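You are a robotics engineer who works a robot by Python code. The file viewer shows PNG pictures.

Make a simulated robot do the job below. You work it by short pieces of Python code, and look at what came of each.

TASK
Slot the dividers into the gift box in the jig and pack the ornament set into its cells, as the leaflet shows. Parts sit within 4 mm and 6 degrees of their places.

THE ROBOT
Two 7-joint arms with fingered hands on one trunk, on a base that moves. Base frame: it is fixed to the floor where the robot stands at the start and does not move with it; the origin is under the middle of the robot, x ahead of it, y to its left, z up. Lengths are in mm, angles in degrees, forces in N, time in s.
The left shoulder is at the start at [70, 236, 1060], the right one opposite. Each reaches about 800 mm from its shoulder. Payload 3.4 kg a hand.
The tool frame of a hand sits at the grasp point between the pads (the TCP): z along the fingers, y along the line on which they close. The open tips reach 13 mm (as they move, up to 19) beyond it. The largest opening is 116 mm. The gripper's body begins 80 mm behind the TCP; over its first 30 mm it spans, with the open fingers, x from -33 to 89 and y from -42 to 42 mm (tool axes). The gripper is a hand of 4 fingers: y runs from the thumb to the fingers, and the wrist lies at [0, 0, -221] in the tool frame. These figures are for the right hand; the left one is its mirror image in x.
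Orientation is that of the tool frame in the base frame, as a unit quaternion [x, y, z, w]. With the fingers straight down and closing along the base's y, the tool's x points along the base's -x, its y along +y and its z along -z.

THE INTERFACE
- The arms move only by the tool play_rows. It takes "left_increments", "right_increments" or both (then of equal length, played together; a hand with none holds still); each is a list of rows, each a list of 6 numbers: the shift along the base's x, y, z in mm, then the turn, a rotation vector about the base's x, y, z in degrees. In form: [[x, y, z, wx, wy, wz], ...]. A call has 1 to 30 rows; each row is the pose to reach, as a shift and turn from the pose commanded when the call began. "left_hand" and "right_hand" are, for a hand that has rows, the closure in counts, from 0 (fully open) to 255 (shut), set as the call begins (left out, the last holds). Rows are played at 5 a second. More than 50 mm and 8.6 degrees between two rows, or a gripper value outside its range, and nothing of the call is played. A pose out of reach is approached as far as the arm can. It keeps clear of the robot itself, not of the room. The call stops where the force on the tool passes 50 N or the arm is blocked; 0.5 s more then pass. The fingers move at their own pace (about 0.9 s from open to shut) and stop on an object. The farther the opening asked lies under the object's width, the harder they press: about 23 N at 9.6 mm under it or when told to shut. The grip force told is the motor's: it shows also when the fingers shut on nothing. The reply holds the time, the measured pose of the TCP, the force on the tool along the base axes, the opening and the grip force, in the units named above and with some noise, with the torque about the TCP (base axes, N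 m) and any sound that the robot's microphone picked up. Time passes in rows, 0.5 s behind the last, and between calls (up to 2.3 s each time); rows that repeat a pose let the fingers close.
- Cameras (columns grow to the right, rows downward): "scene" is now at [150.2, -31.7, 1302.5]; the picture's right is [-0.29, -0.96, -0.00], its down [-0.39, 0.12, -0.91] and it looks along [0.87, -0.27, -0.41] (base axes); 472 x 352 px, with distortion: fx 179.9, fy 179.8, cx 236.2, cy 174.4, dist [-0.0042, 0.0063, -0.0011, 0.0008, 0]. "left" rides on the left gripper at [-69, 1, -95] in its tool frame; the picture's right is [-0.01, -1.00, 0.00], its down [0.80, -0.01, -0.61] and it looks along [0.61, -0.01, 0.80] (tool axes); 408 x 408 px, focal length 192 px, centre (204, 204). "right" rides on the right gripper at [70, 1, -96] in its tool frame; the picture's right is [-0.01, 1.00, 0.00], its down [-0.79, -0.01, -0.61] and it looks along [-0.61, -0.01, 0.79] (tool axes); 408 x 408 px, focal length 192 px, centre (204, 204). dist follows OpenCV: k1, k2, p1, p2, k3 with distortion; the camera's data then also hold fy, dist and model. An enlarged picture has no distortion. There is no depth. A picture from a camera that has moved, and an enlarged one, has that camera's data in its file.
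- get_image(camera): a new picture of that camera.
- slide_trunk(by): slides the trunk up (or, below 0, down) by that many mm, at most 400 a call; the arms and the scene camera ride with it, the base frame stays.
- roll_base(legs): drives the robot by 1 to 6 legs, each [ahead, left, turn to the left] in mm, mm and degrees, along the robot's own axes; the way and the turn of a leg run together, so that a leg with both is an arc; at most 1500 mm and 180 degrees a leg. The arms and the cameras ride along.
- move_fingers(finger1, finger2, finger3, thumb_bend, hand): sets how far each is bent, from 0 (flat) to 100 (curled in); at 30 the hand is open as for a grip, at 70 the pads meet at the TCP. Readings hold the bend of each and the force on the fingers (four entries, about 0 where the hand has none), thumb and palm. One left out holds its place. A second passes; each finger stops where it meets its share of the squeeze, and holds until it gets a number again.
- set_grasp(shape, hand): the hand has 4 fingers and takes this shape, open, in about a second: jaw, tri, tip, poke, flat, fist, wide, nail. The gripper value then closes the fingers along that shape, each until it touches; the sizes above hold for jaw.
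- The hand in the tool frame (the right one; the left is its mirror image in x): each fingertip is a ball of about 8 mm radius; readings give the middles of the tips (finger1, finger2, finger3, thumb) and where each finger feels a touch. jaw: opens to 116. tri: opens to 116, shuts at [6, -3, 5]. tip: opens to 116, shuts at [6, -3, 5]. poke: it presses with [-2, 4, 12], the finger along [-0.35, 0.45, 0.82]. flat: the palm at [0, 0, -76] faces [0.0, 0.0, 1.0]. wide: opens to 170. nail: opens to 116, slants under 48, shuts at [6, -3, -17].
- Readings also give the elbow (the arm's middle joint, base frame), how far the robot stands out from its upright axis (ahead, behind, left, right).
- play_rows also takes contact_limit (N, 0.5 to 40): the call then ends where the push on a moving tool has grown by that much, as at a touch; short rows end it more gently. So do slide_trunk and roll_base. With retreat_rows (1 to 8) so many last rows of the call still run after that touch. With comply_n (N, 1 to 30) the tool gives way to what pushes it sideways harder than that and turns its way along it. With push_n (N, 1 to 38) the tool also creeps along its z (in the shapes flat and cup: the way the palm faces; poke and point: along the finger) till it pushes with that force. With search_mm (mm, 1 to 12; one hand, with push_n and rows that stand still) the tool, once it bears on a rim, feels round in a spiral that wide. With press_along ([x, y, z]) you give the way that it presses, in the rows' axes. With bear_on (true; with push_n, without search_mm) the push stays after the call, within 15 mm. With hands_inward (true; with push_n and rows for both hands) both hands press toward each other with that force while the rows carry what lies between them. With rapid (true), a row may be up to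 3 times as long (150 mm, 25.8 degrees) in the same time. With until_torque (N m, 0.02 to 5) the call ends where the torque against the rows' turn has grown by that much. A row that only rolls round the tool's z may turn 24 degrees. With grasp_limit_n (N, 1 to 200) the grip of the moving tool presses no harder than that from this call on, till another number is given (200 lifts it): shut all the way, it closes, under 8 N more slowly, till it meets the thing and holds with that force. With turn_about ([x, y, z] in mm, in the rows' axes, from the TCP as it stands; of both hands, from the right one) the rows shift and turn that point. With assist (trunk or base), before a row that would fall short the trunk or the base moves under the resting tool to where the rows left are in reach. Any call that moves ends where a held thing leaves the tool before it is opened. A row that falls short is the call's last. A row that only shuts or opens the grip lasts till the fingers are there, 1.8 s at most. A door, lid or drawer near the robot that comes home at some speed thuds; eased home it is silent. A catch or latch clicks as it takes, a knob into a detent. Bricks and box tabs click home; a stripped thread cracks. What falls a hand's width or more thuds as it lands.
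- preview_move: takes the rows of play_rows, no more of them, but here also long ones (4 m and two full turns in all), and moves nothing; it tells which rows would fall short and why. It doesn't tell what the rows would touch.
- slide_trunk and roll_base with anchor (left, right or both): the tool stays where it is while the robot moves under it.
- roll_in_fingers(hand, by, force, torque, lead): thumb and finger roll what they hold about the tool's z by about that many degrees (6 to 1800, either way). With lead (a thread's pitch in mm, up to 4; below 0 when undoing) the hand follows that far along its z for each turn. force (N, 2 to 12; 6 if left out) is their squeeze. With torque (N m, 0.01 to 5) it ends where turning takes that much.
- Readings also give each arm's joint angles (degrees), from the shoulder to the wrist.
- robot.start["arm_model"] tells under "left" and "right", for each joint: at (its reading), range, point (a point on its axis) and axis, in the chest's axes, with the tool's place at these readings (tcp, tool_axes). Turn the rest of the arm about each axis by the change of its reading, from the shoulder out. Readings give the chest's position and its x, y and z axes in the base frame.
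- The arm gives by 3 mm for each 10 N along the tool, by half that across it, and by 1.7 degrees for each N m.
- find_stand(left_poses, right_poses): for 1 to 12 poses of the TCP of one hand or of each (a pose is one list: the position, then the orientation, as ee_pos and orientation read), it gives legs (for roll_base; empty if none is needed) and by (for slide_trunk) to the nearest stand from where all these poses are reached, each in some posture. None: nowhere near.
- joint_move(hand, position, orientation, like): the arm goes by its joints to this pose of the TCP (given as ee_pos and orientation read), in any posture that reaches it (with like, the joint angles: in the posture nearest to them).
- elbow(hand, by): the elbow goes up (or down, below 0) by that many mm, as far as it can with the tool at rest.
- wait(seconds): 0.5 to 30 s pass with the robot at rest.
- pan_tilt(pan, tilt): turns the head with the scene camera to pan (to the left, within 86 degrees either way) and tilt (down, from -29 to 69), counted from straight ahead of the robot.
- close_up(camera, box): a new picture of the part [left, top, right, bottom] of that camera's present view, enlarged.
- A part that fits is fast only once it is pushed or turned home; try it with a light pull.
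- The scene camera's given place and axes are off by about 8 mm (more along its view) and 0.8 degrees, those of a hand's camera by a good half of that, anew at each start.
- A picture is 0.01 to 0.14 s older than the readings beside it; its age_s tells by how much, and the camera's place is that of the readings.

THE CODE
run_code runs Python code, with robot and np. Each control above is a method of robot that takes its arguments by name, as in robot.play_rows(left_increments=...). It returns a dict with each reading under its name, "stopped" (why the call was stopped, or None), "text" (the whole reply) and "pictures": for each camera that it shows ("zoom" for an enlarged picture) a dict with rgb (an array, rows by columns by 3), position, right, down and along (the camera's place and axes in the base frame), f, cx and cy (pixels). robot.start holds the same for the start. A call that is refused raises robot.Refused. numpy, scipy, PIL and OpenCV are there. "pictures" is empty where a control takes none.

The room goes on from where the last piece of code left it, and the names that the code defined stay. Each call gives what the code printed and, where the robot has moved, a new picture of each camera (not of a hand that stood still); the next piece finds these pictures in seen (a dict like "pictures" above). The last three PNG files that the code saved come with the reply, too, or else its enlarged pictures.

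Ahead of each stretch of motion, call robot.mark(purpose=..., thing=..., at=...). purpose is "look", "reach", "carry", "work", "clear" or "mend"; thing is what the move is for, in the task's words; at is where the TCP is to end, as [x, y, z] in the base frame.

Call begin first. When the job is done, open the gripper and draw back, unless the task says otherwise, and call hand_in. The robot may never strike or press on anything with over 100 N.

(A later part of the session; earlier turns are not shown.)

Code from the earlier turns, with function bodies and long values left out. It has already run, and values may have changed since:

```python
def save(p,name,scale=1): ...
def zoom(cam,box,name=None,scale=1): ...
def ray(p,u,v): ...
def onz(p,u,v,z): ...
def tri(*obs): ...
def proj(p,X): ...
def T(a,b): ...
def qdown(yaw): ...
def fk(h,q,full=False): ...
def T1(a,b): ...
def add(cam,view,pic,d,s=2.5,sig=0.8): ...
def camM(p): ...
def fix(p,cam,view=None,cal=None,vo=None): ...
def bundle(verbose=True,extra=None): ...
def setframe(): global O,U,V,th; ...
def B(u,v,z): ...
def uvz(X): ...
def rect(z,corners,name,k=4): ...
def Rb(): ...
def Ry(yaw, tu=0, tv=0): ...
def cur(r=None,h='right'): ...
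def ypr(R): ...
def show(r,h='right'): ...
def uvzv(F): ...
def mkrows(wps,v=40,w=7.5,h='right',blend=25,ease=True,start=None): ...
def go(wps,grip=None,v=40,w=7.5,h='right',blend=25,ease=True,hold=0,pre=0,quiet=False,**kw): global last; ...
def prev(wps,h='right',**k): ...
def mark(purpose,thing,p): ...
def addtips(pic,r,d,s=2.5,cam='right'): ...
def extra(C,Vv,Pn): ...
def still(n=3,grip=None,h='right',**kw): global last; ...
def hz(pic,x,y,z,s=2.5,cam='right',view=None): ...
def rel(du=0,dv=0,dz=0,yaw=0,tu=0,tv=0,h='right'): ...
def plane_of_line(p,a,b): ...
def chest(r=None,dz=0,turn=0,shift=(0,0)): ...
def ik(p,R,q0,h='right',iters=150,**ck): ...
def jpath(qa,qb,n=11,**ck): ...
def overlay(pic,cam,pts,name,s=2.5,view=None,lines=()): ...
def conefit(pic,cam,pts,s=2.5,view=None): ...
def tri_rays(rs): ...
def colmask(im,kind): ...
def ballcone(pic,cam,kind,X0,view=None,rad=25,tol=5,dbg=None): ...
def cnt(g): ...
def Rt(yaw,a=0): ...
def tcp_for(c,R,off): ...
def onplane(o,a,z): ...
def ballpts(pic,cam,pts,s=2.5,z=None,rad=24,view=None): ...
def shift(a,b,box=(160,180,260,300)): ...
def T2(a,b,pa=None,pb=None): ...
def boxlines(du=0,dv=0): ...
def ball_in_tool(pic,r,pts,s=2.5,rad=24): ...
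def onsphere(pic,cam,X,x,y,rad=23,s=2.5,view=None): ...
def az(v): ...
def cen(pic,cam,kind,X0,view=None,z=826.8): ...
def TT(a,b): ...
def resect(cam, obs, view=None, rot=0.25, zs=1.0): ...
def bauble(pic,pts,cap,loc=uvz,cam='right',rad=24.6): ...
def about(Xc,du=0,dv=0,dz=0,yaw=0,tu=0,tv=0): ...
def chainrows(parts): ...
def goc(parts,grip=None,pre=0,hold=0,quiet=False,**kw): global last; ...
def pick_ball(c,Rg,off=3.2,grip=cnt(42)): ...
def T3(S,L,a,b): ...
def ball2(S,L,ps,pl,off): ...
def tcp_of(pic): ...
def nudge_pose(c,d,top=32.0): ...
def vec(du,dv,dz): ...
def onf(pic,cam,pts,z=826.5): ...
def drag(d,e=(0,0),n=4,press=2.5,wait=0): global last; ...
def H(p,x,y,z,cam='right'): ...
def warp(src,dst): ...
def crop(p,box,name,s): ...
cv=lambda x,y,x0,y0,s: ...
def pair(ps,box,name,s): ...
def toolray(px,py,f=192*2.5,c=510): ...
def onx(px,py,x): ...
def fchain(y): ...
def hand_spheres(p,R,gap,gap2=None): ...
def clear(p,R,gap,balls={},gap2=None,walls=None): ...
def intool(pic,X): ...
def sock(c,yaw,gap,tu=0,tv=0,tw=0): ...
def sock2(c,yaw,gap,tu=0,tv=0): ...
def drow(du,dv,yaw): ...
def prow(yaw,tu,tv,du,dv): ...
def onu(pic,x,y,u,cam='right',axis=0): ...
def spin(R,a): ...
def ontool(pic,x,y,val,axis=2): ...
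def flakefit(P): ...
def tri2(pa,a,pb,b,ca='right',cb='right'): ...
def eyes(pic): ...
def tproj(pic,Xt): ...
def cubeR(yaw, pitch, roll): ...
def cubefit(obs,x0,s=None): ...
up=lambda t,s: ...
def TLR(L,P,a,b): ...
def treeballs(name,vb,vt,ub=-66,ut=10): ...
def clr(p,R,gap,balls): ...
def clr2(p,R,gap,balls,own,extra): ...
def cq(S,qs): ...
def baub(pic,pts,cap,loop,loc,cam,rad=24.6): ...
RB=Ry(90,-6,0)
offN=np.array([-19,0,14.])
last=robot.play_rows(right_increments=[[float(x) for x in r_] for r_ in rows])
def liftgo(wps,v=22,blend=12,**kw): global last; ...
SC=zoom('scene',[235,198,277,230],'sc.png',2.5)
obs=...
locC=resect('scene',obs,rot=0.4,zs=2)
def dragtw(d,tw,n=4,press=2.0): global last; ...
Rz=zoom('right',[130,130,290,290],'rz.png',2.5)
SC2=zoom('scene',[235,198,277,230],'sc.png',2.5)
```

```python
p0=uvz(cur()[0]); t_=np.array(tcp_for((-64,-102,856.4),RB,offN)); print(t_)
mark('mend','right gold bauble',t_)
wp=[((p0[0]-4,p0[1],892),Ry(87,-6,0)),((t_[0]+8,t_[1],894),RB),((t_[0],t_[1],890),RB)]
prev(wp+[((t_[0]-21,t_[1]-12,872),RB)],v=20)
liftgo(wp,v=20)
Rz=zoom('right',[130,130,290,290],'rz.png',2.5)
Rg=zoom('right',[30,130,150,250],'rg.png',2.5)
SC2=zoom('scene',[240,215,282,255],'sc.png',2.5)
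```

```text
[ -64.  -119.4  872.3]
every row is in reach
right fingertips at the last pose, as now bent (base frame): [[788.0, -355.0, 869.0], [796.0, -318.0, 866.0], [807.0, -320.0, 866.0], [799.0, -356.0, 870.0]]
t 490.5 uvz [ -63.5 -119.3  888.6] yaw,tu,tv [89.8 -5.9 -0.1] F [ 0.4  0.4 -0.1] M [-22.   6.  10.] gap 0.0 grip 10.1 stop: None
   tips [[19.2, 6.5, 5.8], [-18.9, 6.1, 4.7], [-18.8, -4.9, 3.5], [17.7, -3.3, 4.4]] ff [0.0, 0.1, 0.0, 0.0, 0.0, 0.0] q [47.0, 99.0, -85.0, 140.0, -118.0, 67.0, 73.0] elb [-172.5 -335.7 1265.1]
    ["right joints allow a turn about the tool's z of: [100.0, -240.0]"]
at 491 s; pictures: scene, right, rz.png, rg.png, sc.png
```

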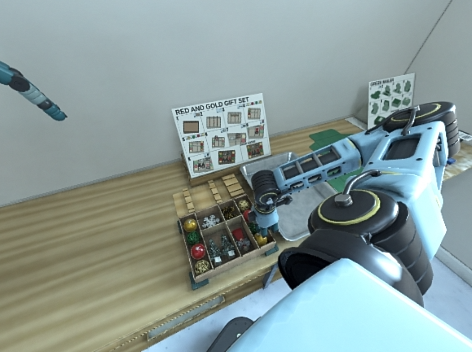

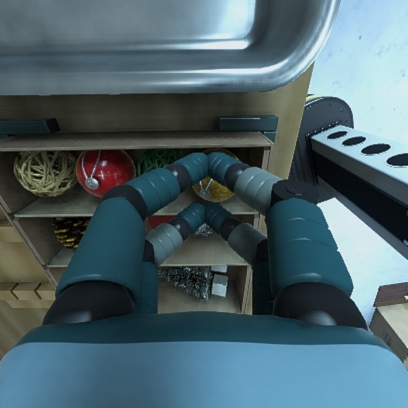

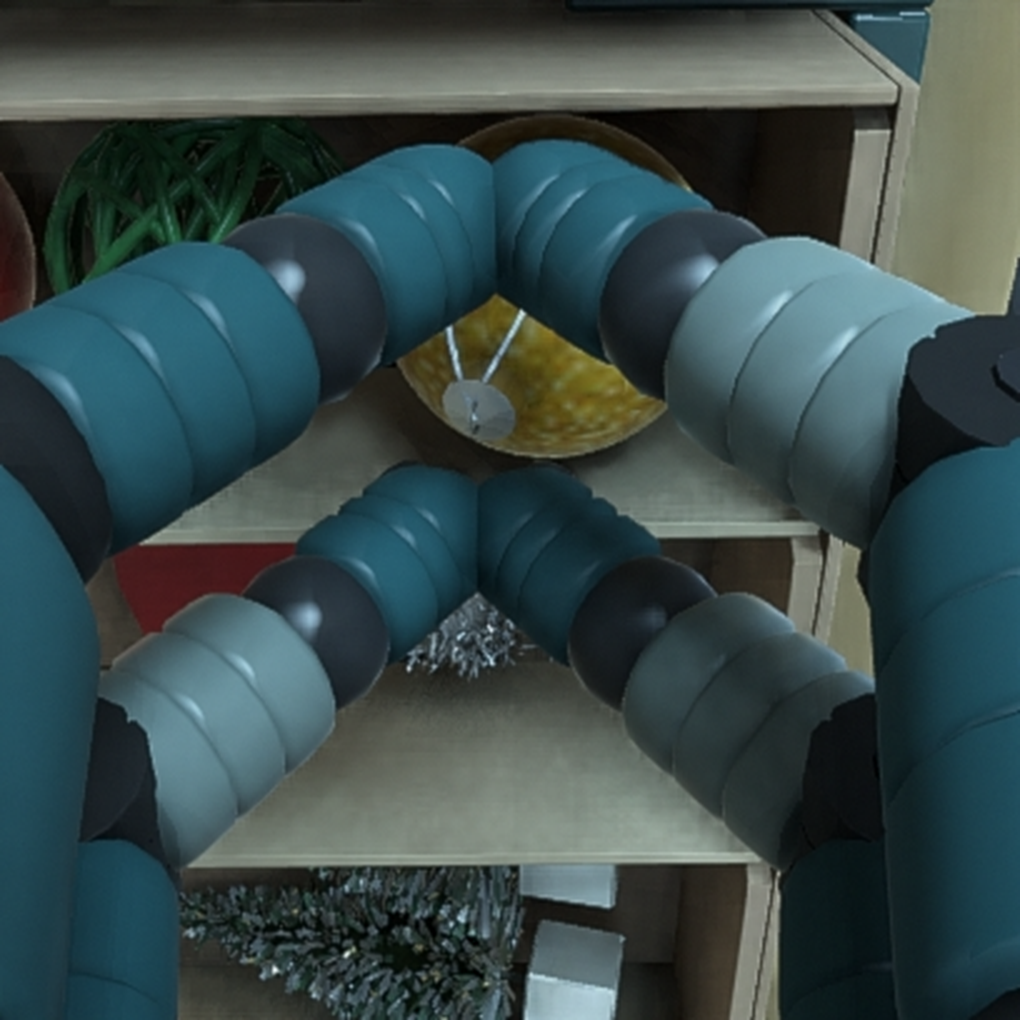

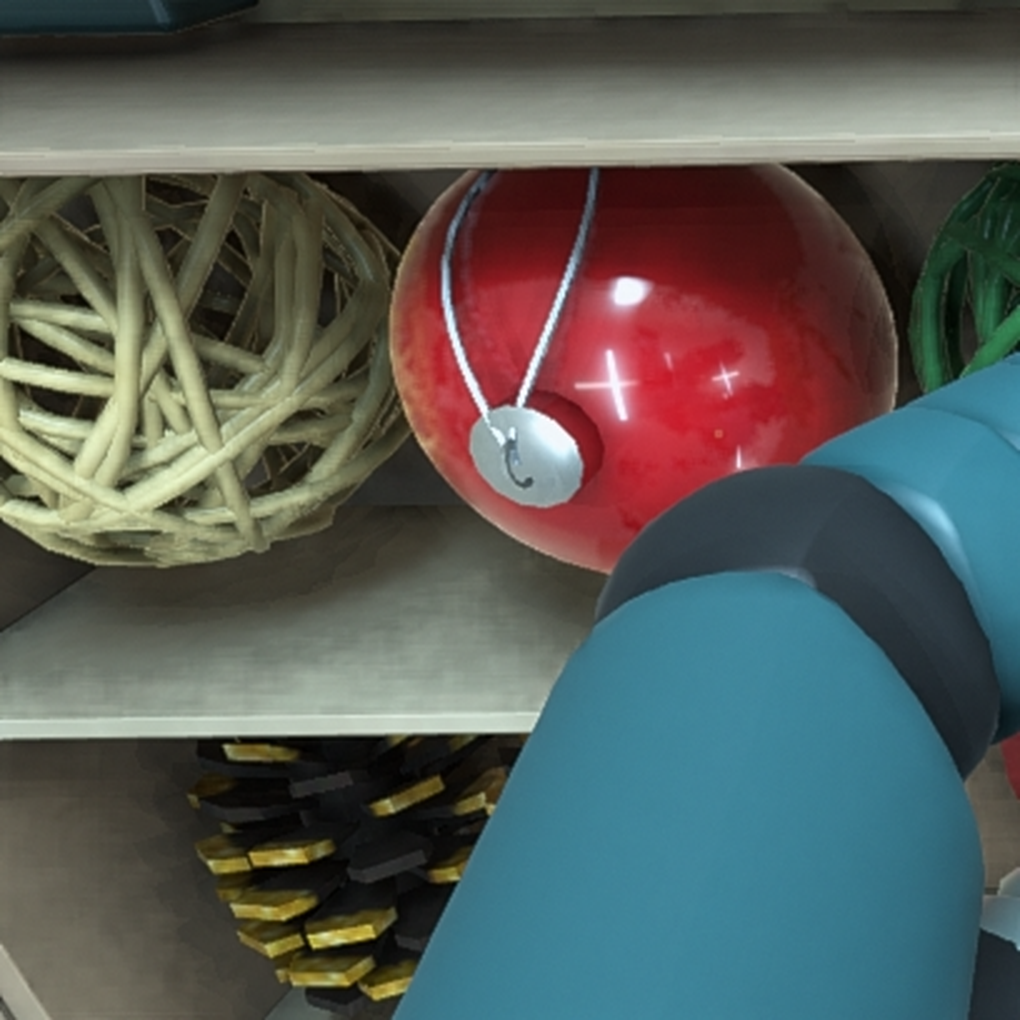

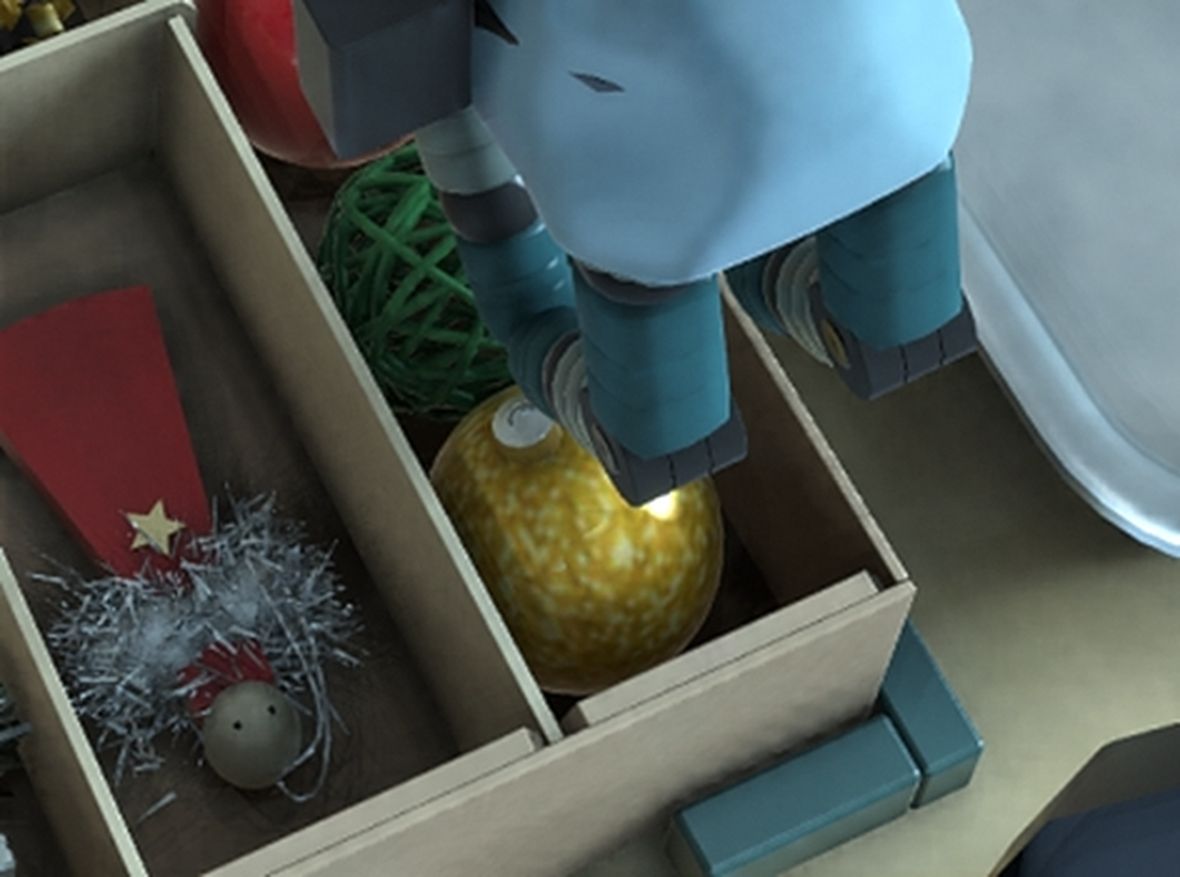

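```python
obs=[(Rz,160,541,(None,-80.6,853.8)),(Rz,810,527,(None,-80.6,853.8)),(Rg,10,730,(None,-80.6,853.8)),(Rg,520,722,(None,-80.6,853.8)),(Rz,200,862,(None,-13.7,853.8)),(Rz,740,858,(None,-13.7,853.8)),
(Rz,856,130,(-107.2,None,854.2)),(Rz,841,240,(-107.2,None,854.2)),(Rz,793,560,(-107.2,None,854.2)),(Rz,748,880,(-107.2,None,854.2)),(Rz,10,120,(None,-139.3,855.2)),(Rz,880,106,(None,-139.3,855.2)),(Rg,10,177,(None,-139.3,855.2))]
locR=resect('right',obs,rot=0.4,zs=1.5)
print('gold');baub(Rz,[(398,365),(430,410),(480,445),(540,458),(600,450),(640,429),(667,405),(460,143),(505,120),(560,114),(620,130),(665,160),(692,190)],(478,411),None,locR,'right')
print('red');baub(Rg,[(470,175),(415,238),(390,330),(405,415),(455,492),(530,548),(600,572),(895,400),(892,320),(855,238),(785,166)],(525,456),(510,285),locR,'right')
for a,b,z in [((450,330),(512,330),855),((460,378),(485,378),855.5)]: print(locR(B(*(H(Rz,*a,z)+H(Rz,*b,z))/2)))
obs=[(SC2,175,20,(None,-80.6,853.8)),(SC2,554,738,(None,-80.6,853.8)),(SC2,3,560,(None,-13.7,853.8)),(SC2,140,872,(None,-13.7,853.8)),(SC2,5,62,(29.3,None,853.8)),(SC2,130,13,(29.3,None,853.8)),(SC2,864,571,(-107.2,None,854.2)),(SC2,578,703,(-107.2,None,854.2)),(SC2,523,728,(-107.2,None,854.2)),(SC2,908,577,(None,-141.5,855.2))]
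locC=resect('scene',obs,rot=0.4,zs=2)
baub(SC2,[(430,470),(462,418),(512,386),(712,485),(723,540),(712,600),(682,650),(600,692),(555,693)],(522,422),None,locC,'scene');
```

```text
box offset [-0.93, -0.64, -0.77, -0.12, -0.1, 0.46] rms 0.67
gold
free [ -73.2 -106.2  828.6] floor [ -73.2 -105.9] r 24.7 | lean +u 21.0 +v 12.0
red
free [  27.6 -111.2  827.8] floor [  27.5 -111.3] r 24.6 | lean +u 0.0 +v -2.8 | loop yaw -2.2 (polar 32)
[ -63.5 -112.4  855.7]
[ -62.3 -106.   856.2]
box offset [-1.38, 0.3, 0.01, 0.06, -0.08, 0.68] rms 1.2
free [ -74.3 -105.6  828.8] floor [ -74.  -105.8] r 24.6 | lean +u 20.5 +v 12.6
at 491 s; pictures: none, as the robot has not moved
```

```python
p0=uvz(cur()[0])
mark('mend','right gold bauble',(p0[0]-18,p0[1]-11,873))
go([((p0[0]-0.8,p0[1]-0.3,876),RB)],v=5,contact_limit=1.2,quiet=True)
drag((-16.5,-10.8),n=9,press=1.8,wait=4)
Rz=zoom('right',[130,130,290,290],'rz.png',2.5)
SC2=zoom('scene',[240,215,282,255],'sc.png',2.5)
```

```text
t 495.2 uvz [ -81.8 -130.6  873.2] yaw,tu,tv [89.8 -5.8  0. ] F [0.3 0.1 2.7] M [88. 17. 10.] gap 0.0 grip 10.4 stop: None
   tips [[19.2, 6.5, 5.8], [-18.9, 6.1, 4.7], [-18.8, -4.9, 3.5], [17.7, -3.3, 4.4]] ff [0.0, 0.0, 0.0, 0.0, 0.0, 0.1] q [44.0, 101.0, -88.0, 140.0, -123.0, 63.0, 75.0] elb [-177.8 -336.6 1271.7]
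    ["right joints allow a turn about the tool's z of: [100.0, -250.0]"]
at 495 s; pictures: scene, right, rz.png, sc.png
```

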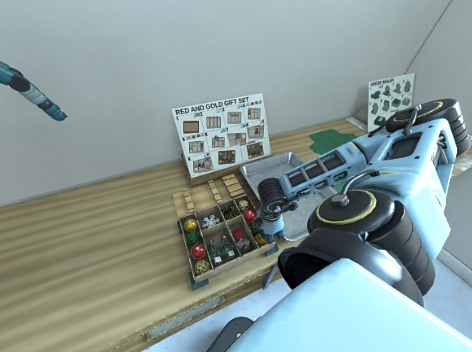

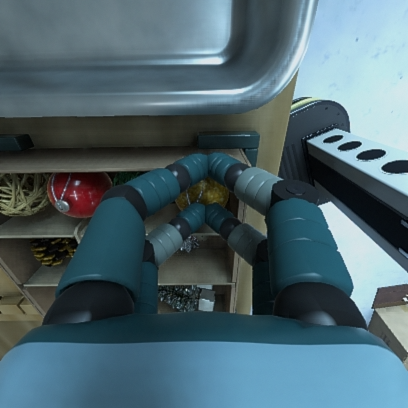

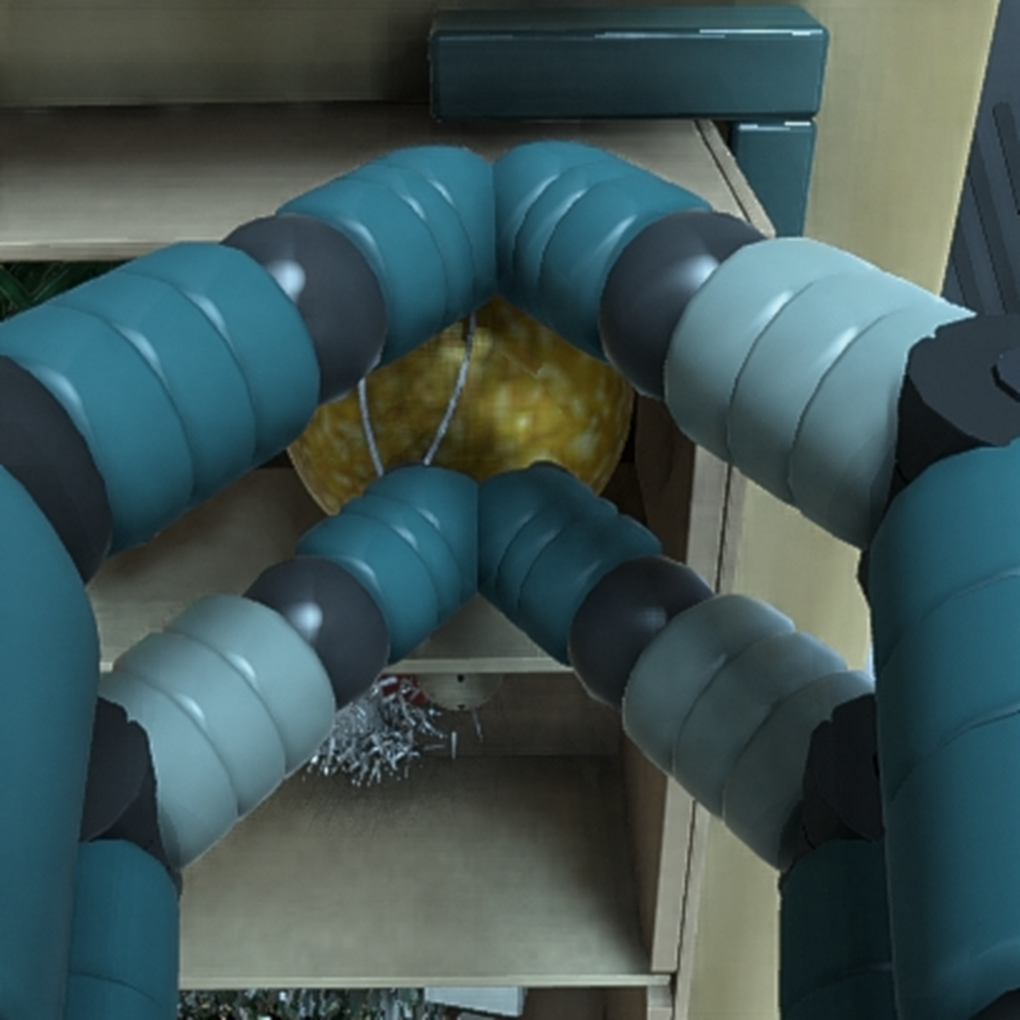

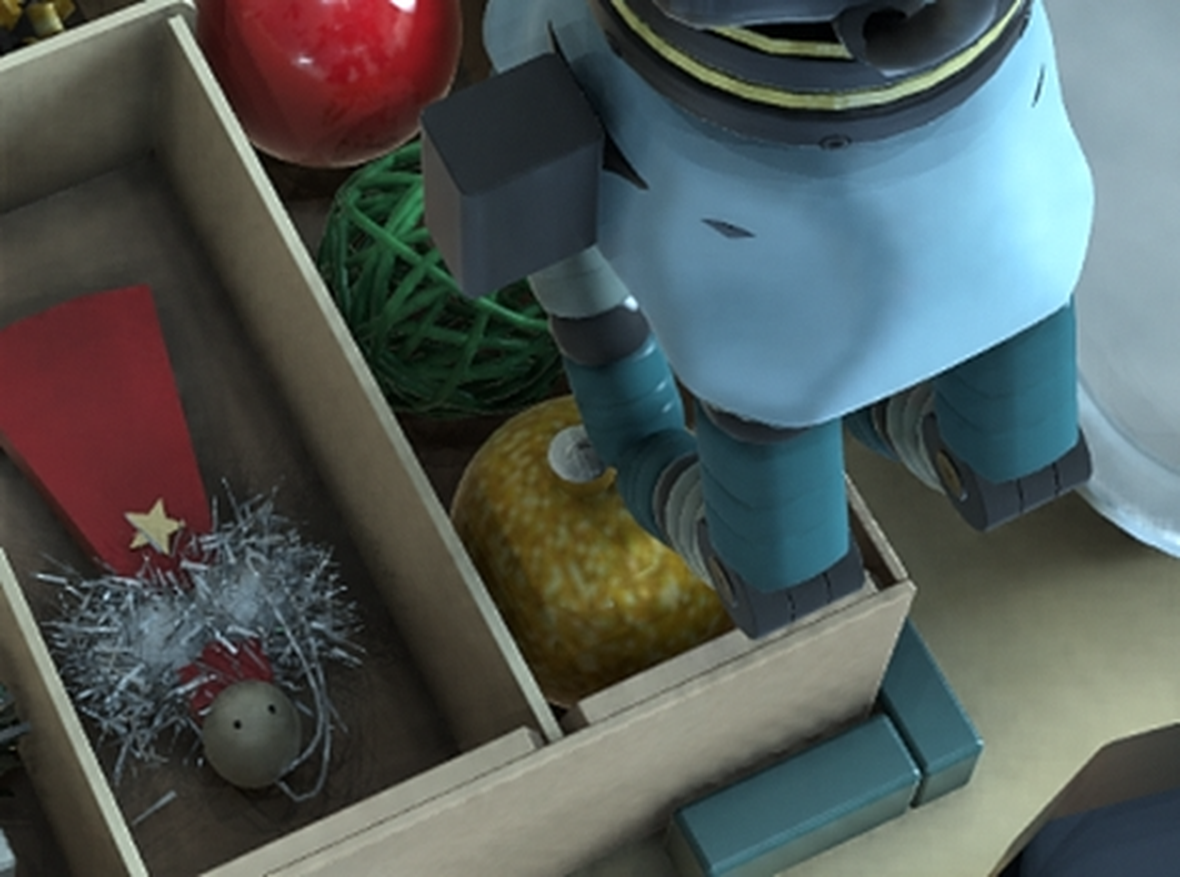

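```python
obs=[(Rz,400,666,(None,-80.6,853.8)),(Rz,565,665,(None,-80.6,853.8)),(Rz,200,984,(None,-13.7,853.8)),(Rz,660,979,(None,-13.7,853.8)),(Rz,697,450,(-107.2,None,854.2)),(Rz,688,550,(-107.2,None,854.2)),(Rz,652,960,(-107.2,None,854.2)),(Rz,10,260,(None,-139.3,855.2))]
locR=resect('right',obs,rot=0.4,zs=1.5)
baub(Rz,[(287,447),(303,485),(328,515),(598,495),(622,450),(633,395)],None,None,locR,'right')
baub(SC2,[(451,512),(470,462),(510,420),(555,398),(575,394),(560,708),(546,702)],(580,453),None,locC,'scene');
print('cap',locC(B(*H(SC2,580,453,855.8,'scene'))))
for a,b,z in [((362,385),(463,385),853.5),((381,470),(425,463),856)]: print(locR(B(*(H(Rz,*a,z)+H(Rz,*b,z))/2)))
p,R=cur(); print('pair',locR(p+R.apply(offN)))
```

```text
box offset [-1.06, -0.58, -1.39, -0.06, -0.06, 0.49] rms 0.5
free [ -77.8 -108.4  828.4] floor [ -77.7 -108.2] r 24.7
free [ -80.5 -107.2  832. ] floor [ -79.1 -108.4] r 24.8 | lean +u 11.5 +v 7.2
cap [ -73.5 -104.7  856. ]
[ -73.7 -123.2  854.8]
[ -72.3 -113.9  857.3]
pair [ -81.7 -111.8  858.7]
at 495 s; pictures: none, as the robot has not moved
```

```python
r=robot.preview_move(right_increments=[vec(-8.5,-6.3,0)]); print(r['text'][:200])
if 'every row' in r['text']:
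    drag((-7.2,-5.8),n=6,press=2.0)
Rz=zoom('right',[130,130,290,290],'rz.png',2.5)
SC2=zoom('scene',[240,215,282,255],'sc.png',2.5)
```

```text
every row is in reach
right fingertips at the last pose, as now bent (base frame): [[782.0, -360.0, 870.0], [790.0, -323.0, 867.0], [801.0, -325.0, 867.0], [793.0, -361.0, 871.0]]
t 496.7 uvz [ -88.7 -135.6  873.8] yaw,tu,tv [89.9 -5.9  0. ] F [0.6 0.3 1.4] M [ 60. -50. -10.] gap 0.0 grip 10.5 stop: None
   tips [[19.2, 6.5, 5.8], [-18.9, 6.1, 4.7], [-18.8, -4.9, 3.5], [17.7, -3.3, 4.4]] ff [0.0, 0.1, 0.0, 0.1, 0.0, 0.1] q [43.0, 103.0, -88.0, 142.0, -124.0, 62.0, 75.0] elb [-185.7 -341.9 1276.4]
    ["right joints allow a turn about the tool's z of: [100.0, -250.0]"]
at 497 s; pictures: scene, right, rz.png, sc.png
```

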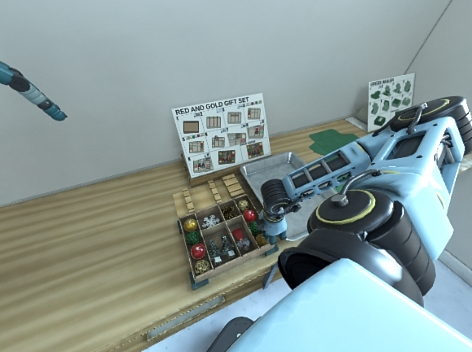

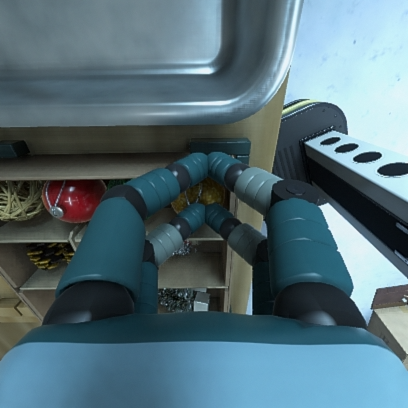

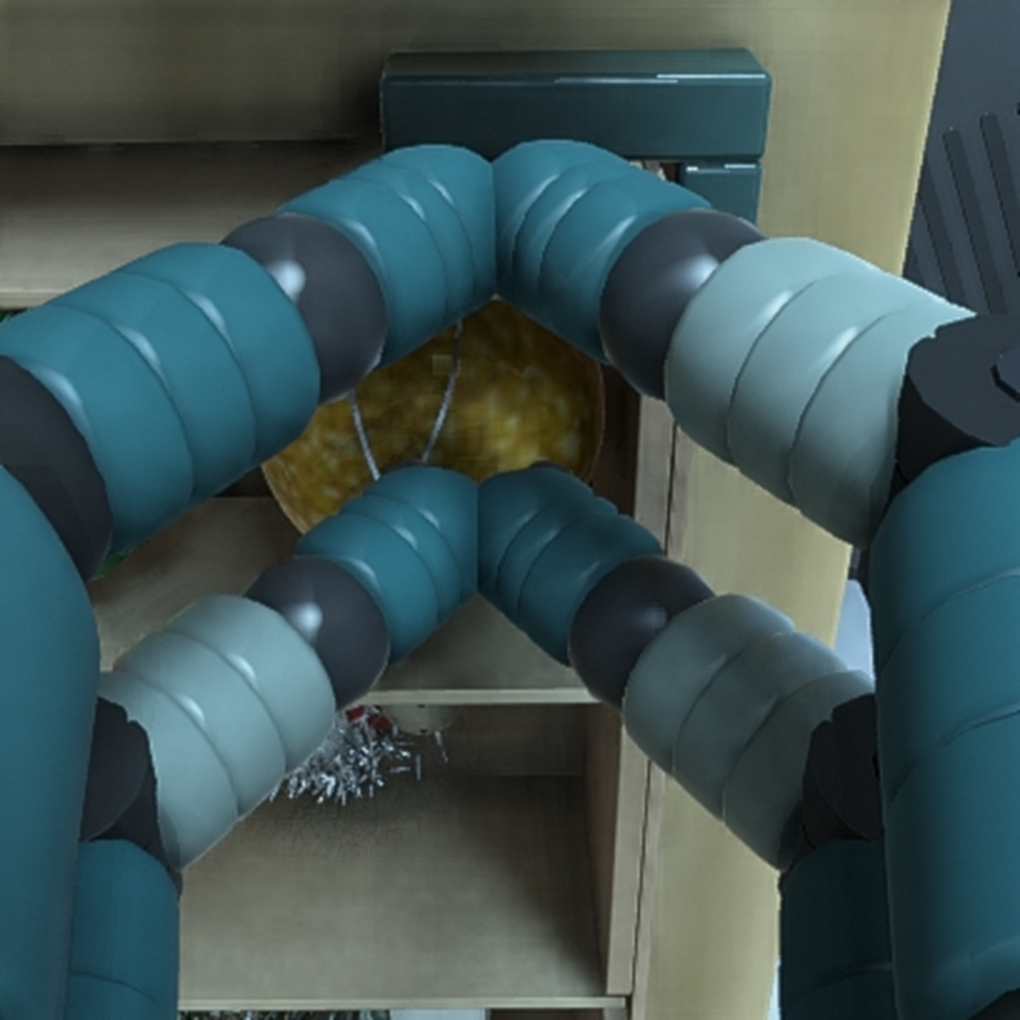

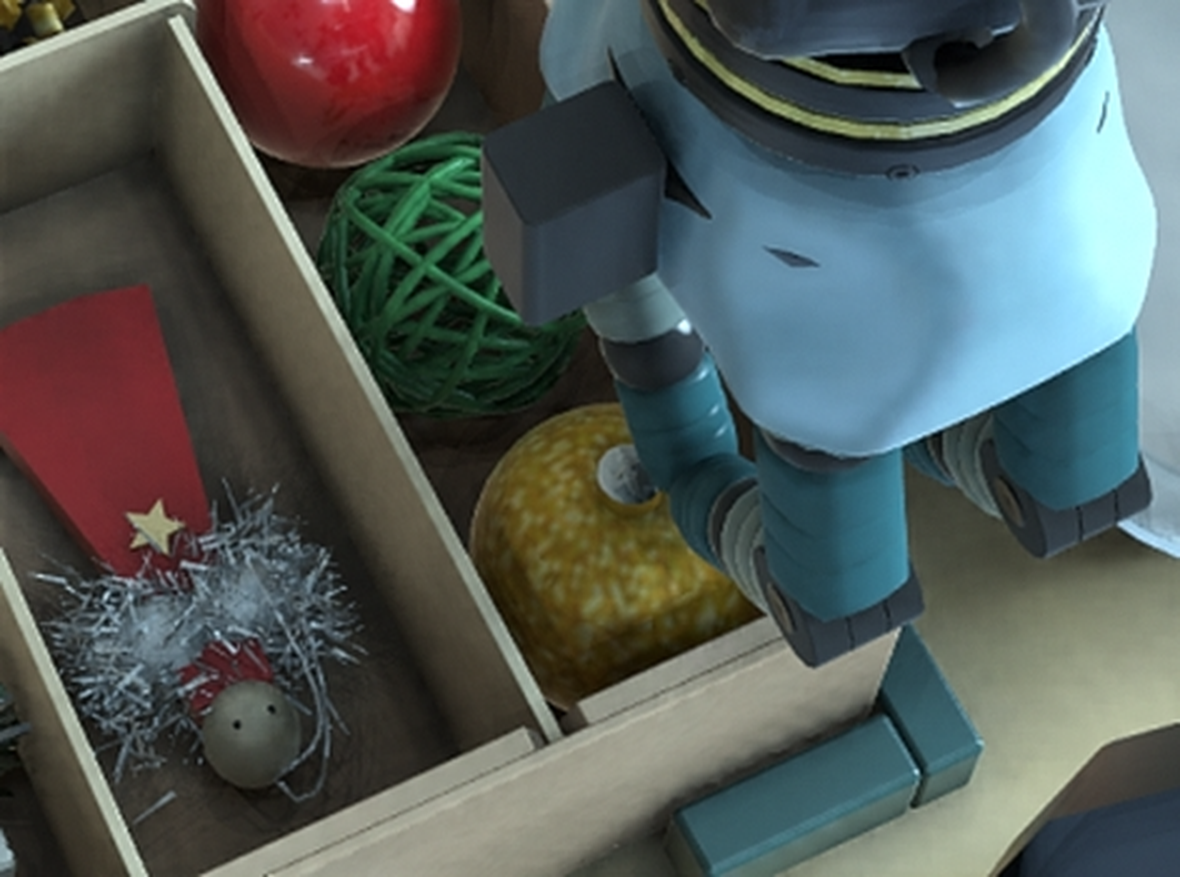

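```python
obs=[(Rz,380,696,(None,-80.6,853.8)),(Rz,585,695,(None,-80.6,853.8)),(Rz,200,1004,(None,-13.7,853.8)),(Rz,615,1001,(None,-13.7,853.8)),(Rz,641,410,(-107.2,None,854.2)),(Rz,636,520,(-107.2,None,854.2)),(Rz,608,980,(-107.2,None,854.2)),(Rz,10,307,(None,-139.3,855.2))]
locR=resect('right',obs,rot=0.4,zs=1.5)
baub(Rz,[(262,467),(278,503),(303,534),(591,485),(603,440),(603,390),(594,355)],None,None,locR,'right')
baub(SC2,[(470,545),(477,500),(505,455),(550,418),(590,404),(615,402)],(629,473),None,locC,'scene');
print('cap',locC(B(*H(SC2,629,473,856.2,'scene'))))
for a,b,z in [((353,400),(449,400),853),((376,475),(424,463),855.6)]: print(locR(B(*(H(Rz,*a,z)+H(Rz,*b,z))/2)))
for z in (851,853,855): print(z,locR(B(*(H(Rz,353,400,z)+H(Rz,449,400,z))/2)))
```

```text
box offset [-1.46, -0.8, -1.16, -0.04, 0.01, 0.45] rms 0.41
free [ -81.  -109.8  827.9] floor [ -81.  -109.8] r 24.6
free [ -83.4 -109.7  832.1] floor [ -82. -111.] r 24.8 | lean +u 4.6 +v 1.8
cap [ -79.6 -110.2  856.4]
[ -79.  -126.3  854.1]
[ -78.6 -118.5  856.7]
851 [ -78.8 -125.2  852.1]
853 [ -79.  -126.3  854.1]
855 [ -79.1 -127.4  856.1]
at 497 s; pictures: none, as the robot has not moved
```

```python
drag((-2.3,-1.8),n=3,press=1.8)
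Rz=zoom('right',[130,130,290,290],'rz.png',2.5)
SC2=zoom('scene',[240,215,282,255],'sc.png',2.5)
```

```text
t 497.7 uvz [ -91.8 -137.9  874.6] yaw,tu,tv [90.  -5.7 -0. ] F [-0.4  1.2  1.5] M [ 61.   1. -20.] gap 0.0 grip 10.2 stop: None
   tips [[19.2, 6.5, 5.8], [-18.9, 6.1, 4.7], [-18.8, -4.9, 3.5], [17.7, -3.3, 4.4]] ff [0.0, 0.0, 0.0, 0.1, 0.0, 0.0] q [43.0, 103.0, -89.0, 142.0, -125.0, 61.0, 75.0] elb [-187.1 -338.9 1282.1]
    ["right joints allow a turn about the tool's z of: [100.0, -250.0]"]
at 498 s; pictures: scene, right, rz.png, sc.png
```

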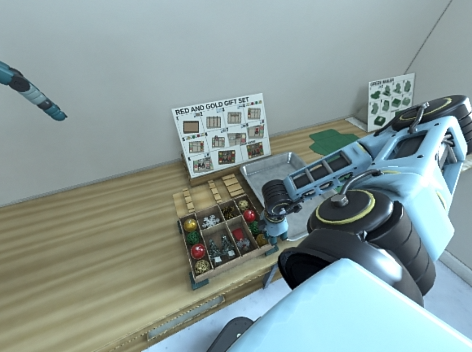

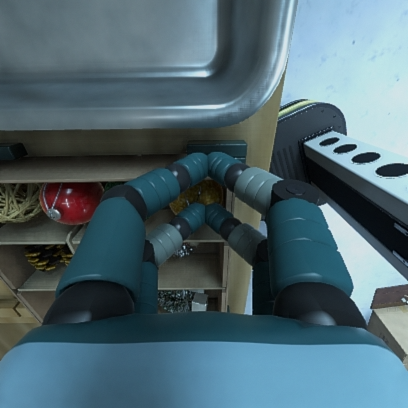

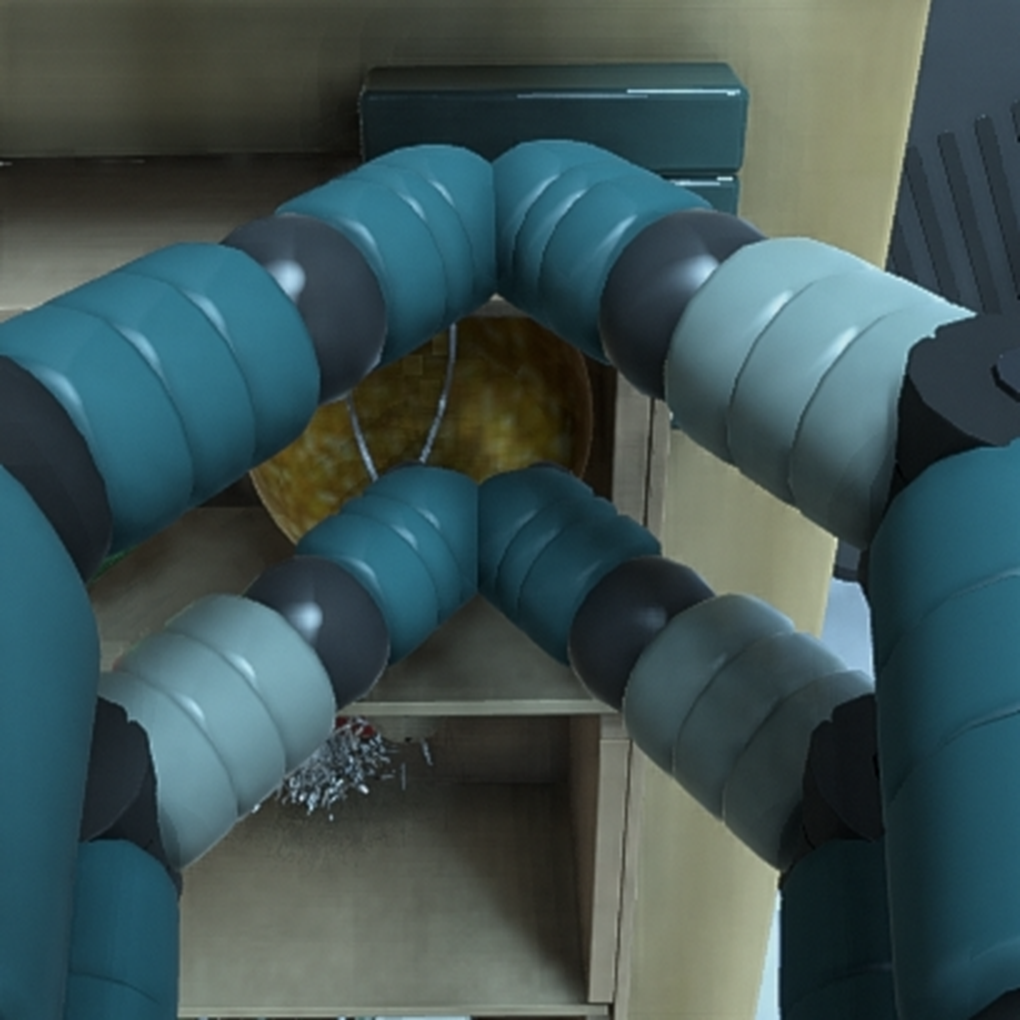

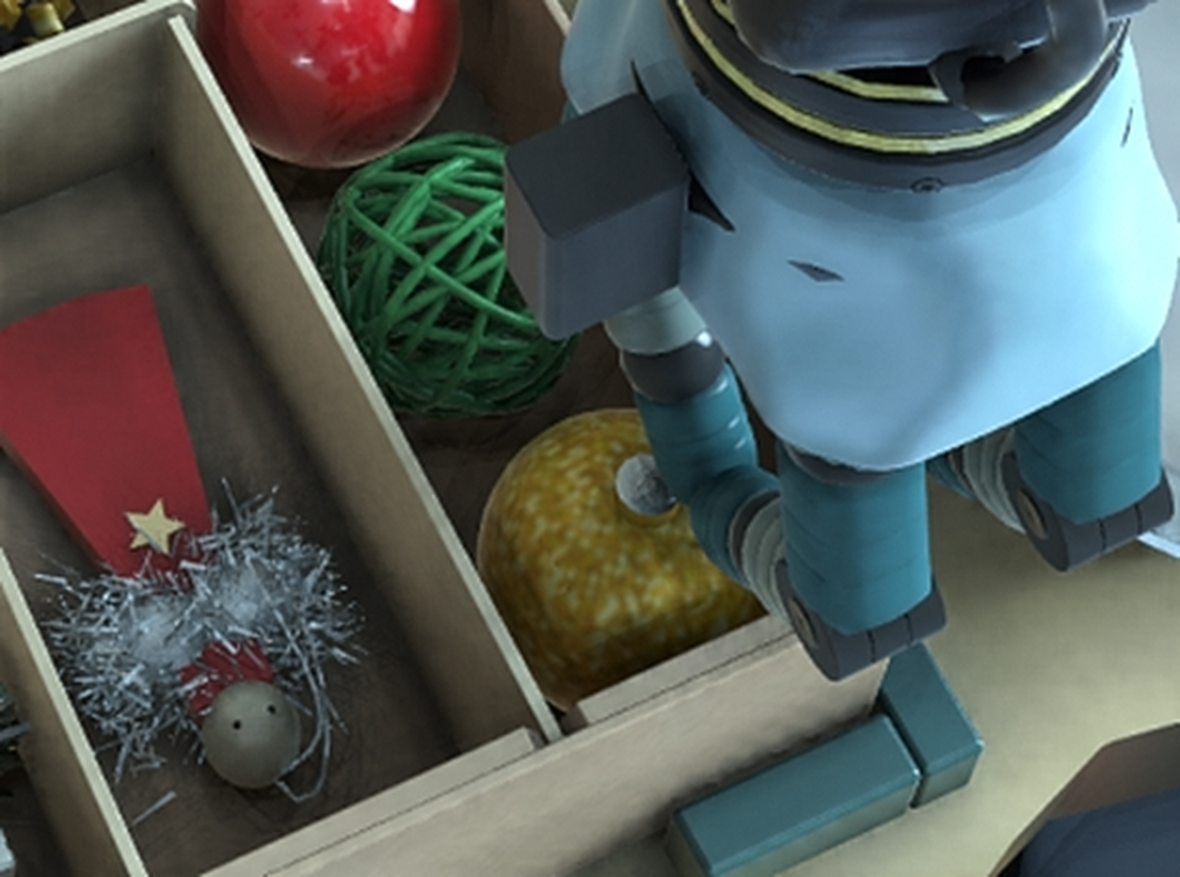

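```python
p0=uvz(cur()[0])
tE=(-10,-205,985); RE=Ry(90,4,0)
mark('clear','packed gift box',tE)
prev([((p0[0]+3,p0[1],900),RB),(tE,RE)],v=25)
liftgo([((p0[0]+4,p0[1]-2,905),RB)],v=12)
go([(tE,RE)],grip=0,v=22,hold=1)
SA=zoom('scene',[180,212,222,243],'sa.png',2.5)
SBb=zoom('scene',[182,238,224,278],'sb.png',2.5)
SC=zoom('scene',[228,198,290,252],'sc.png',2.5)
```

```text
every row is in reach
right fingertips at the last pose, as now bent (base frame): [[849.0, -441.0, 978.0], [857.0, -404.0, 981.0], [868.0, -406.0, 981.0], [860.0, -442.0, 979.0]]
t 499.2 uvz [ -84.4 -139.1  898.6] yaw,tu,tv [90.3 -6.4  0.2] F [ 0.6 -0.3 -0.4] M [ 8. 12.  0.] gap 0.0 grip 10.0 stop: None
   tips [[19.2, 6.5, 5.8], [-18.9, 6.1, 4.7], [-18.8, -4.9, 3.5], [17.7, -3.3, 4.4]] ff [0.1, 0.0, 0.1, 0.1, 0.0, 0.0] q [45.0, 107.0, -85.0, 144.0, -119.0, 64.0, 71.0] elb [-196.  -342.2 1288.2]
    ['right hand out of reach, approached as far as the arm can: row 6 (row 6: joint 4 at its end (1 is at the shoulder); short by 5.0 mm and 0.0 degrees)', "right joints allow a turn about the tool's z of: [100.0, -250.0]"]
t 501.4 uvz [ -11.5 -206.   985.5] yaw,tu,tv [89.8  4.2  0.2] F [-0.3 -0.2  0.4] M [ -8. -12.  60.] gap 115.7 grip 0.0 stop: None
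   tips [[19.4, 65.9, 5.8], [-18.4, 65.5, 5.3], [-18.5, -65.7, 5.7], [18.4, -66.3, 5.0]] ff [0.1, 0.0, 0.1, 0.0, 0.0, 0.1] q [56.0, 122.0, -77.0, 129.0, -82.0, 64.0, 31.0] elb [-265.3 -344.8 1328.1]
    ["right joints allow a turn about the tool's z of: [140.0, -200.0]"]
at 501 s; pictures: scene, right, sa.png, sb.png, sc.png
```

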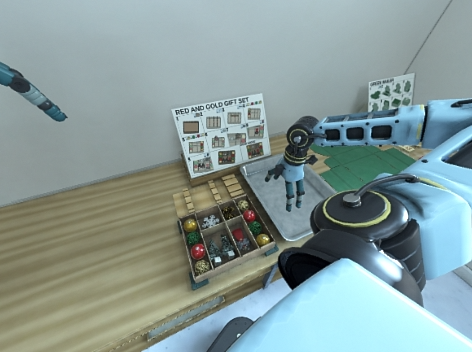

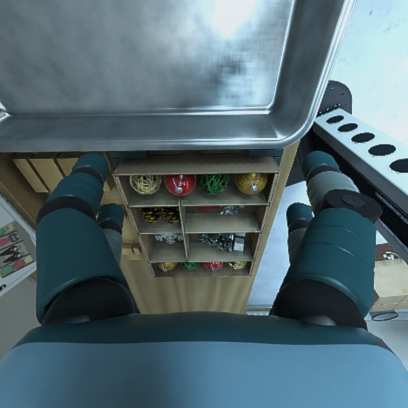

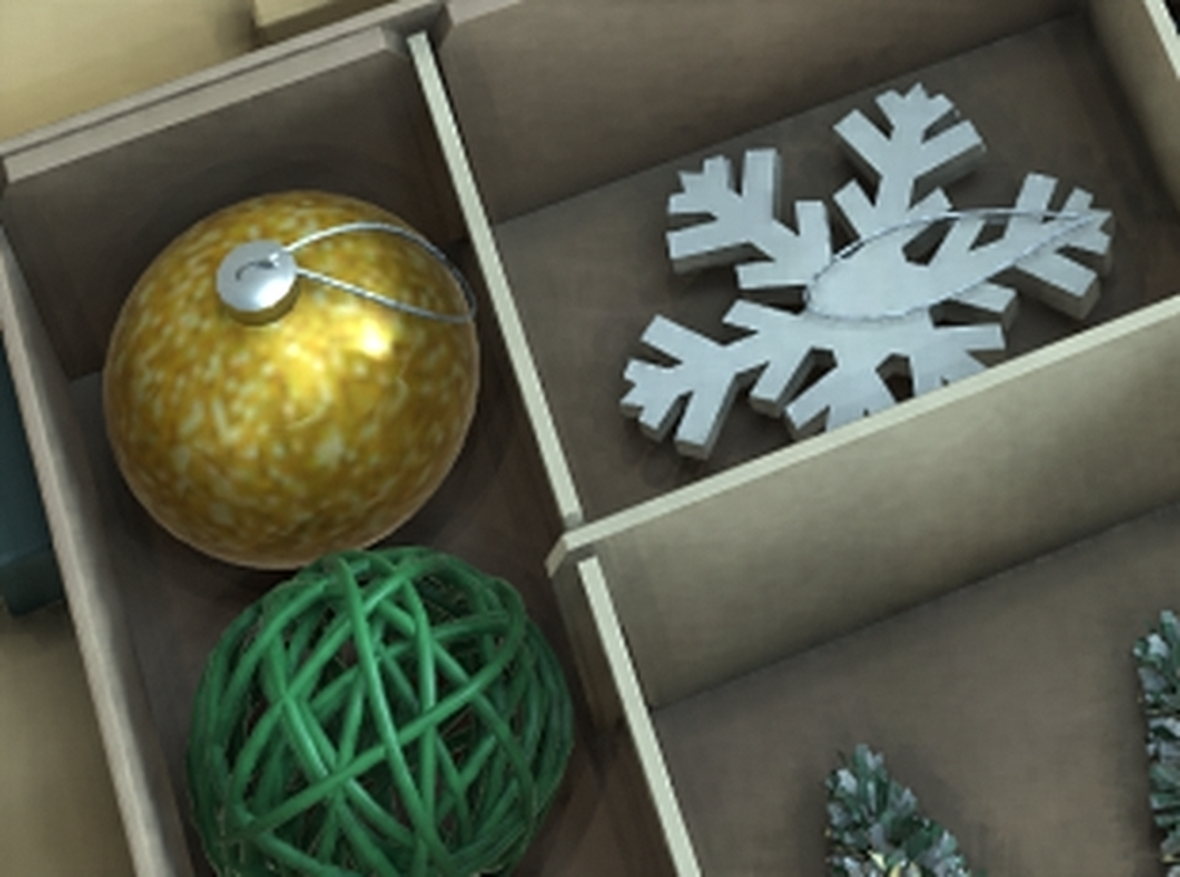

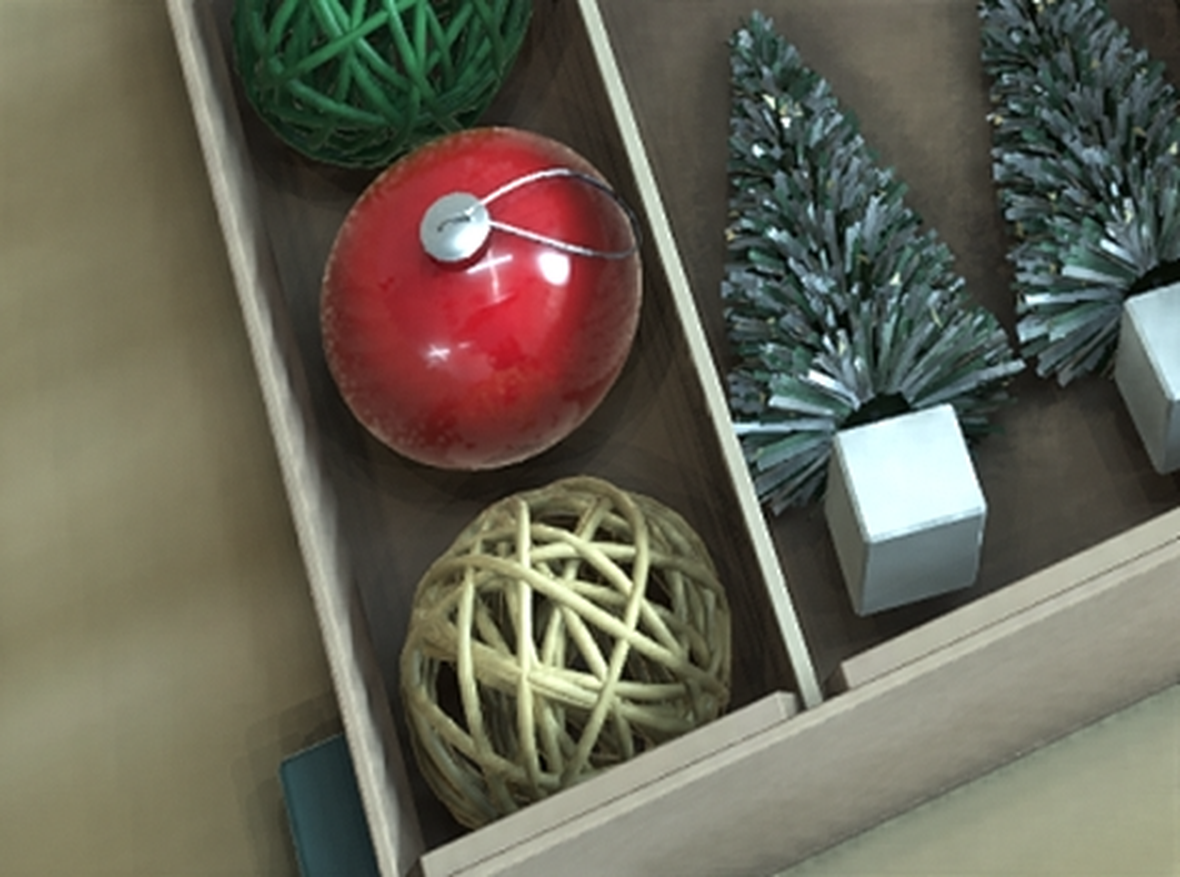

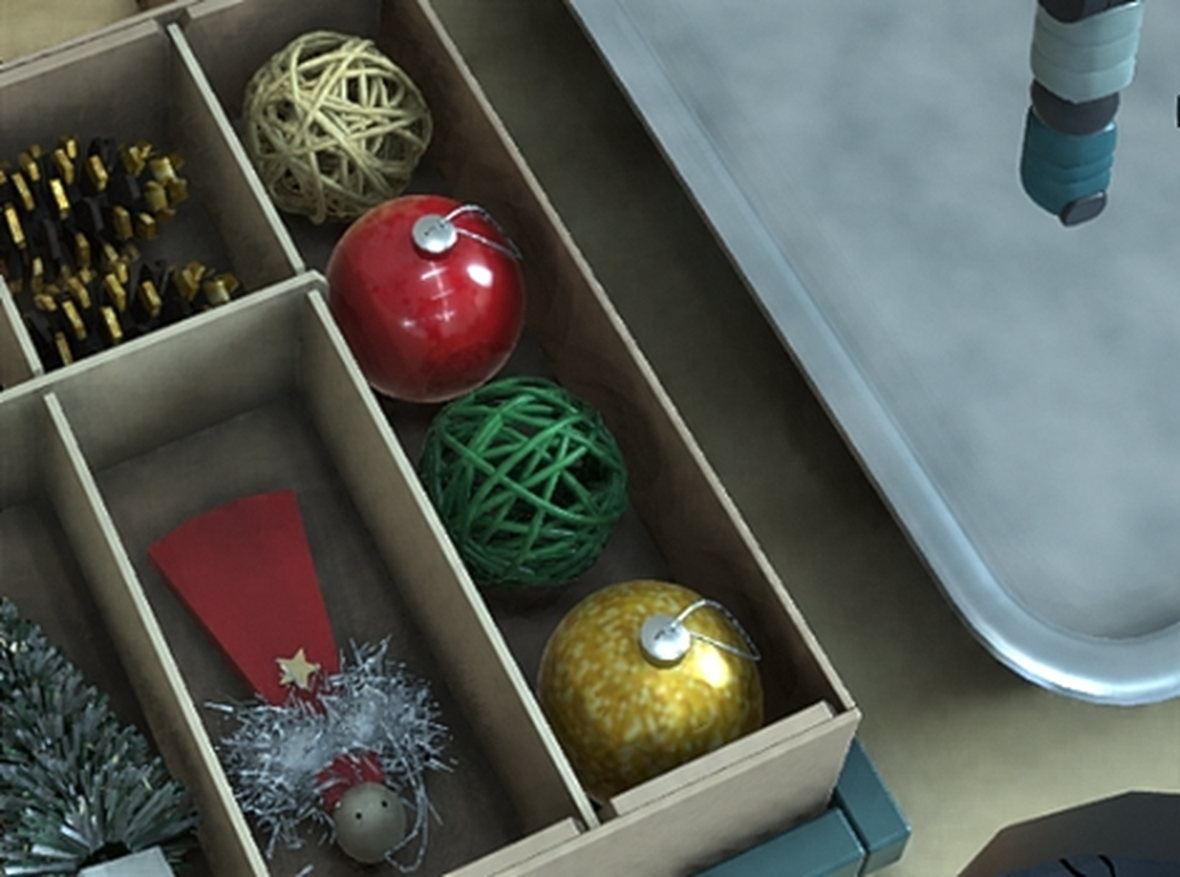

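```python
last=robot.wait(seconds=6)
Rf=zoom('right',[125,155,285,215],'rf.png',2.5)
SC=zoom('scene',[235,198,277,230],'sc.png',2.5)
SC2=zoom('scene',[240,215,282,255],'sc2.png',2.5)
```

```text
at 507 s; pictures: scene, rf.png, sc.png, sc2.png
```

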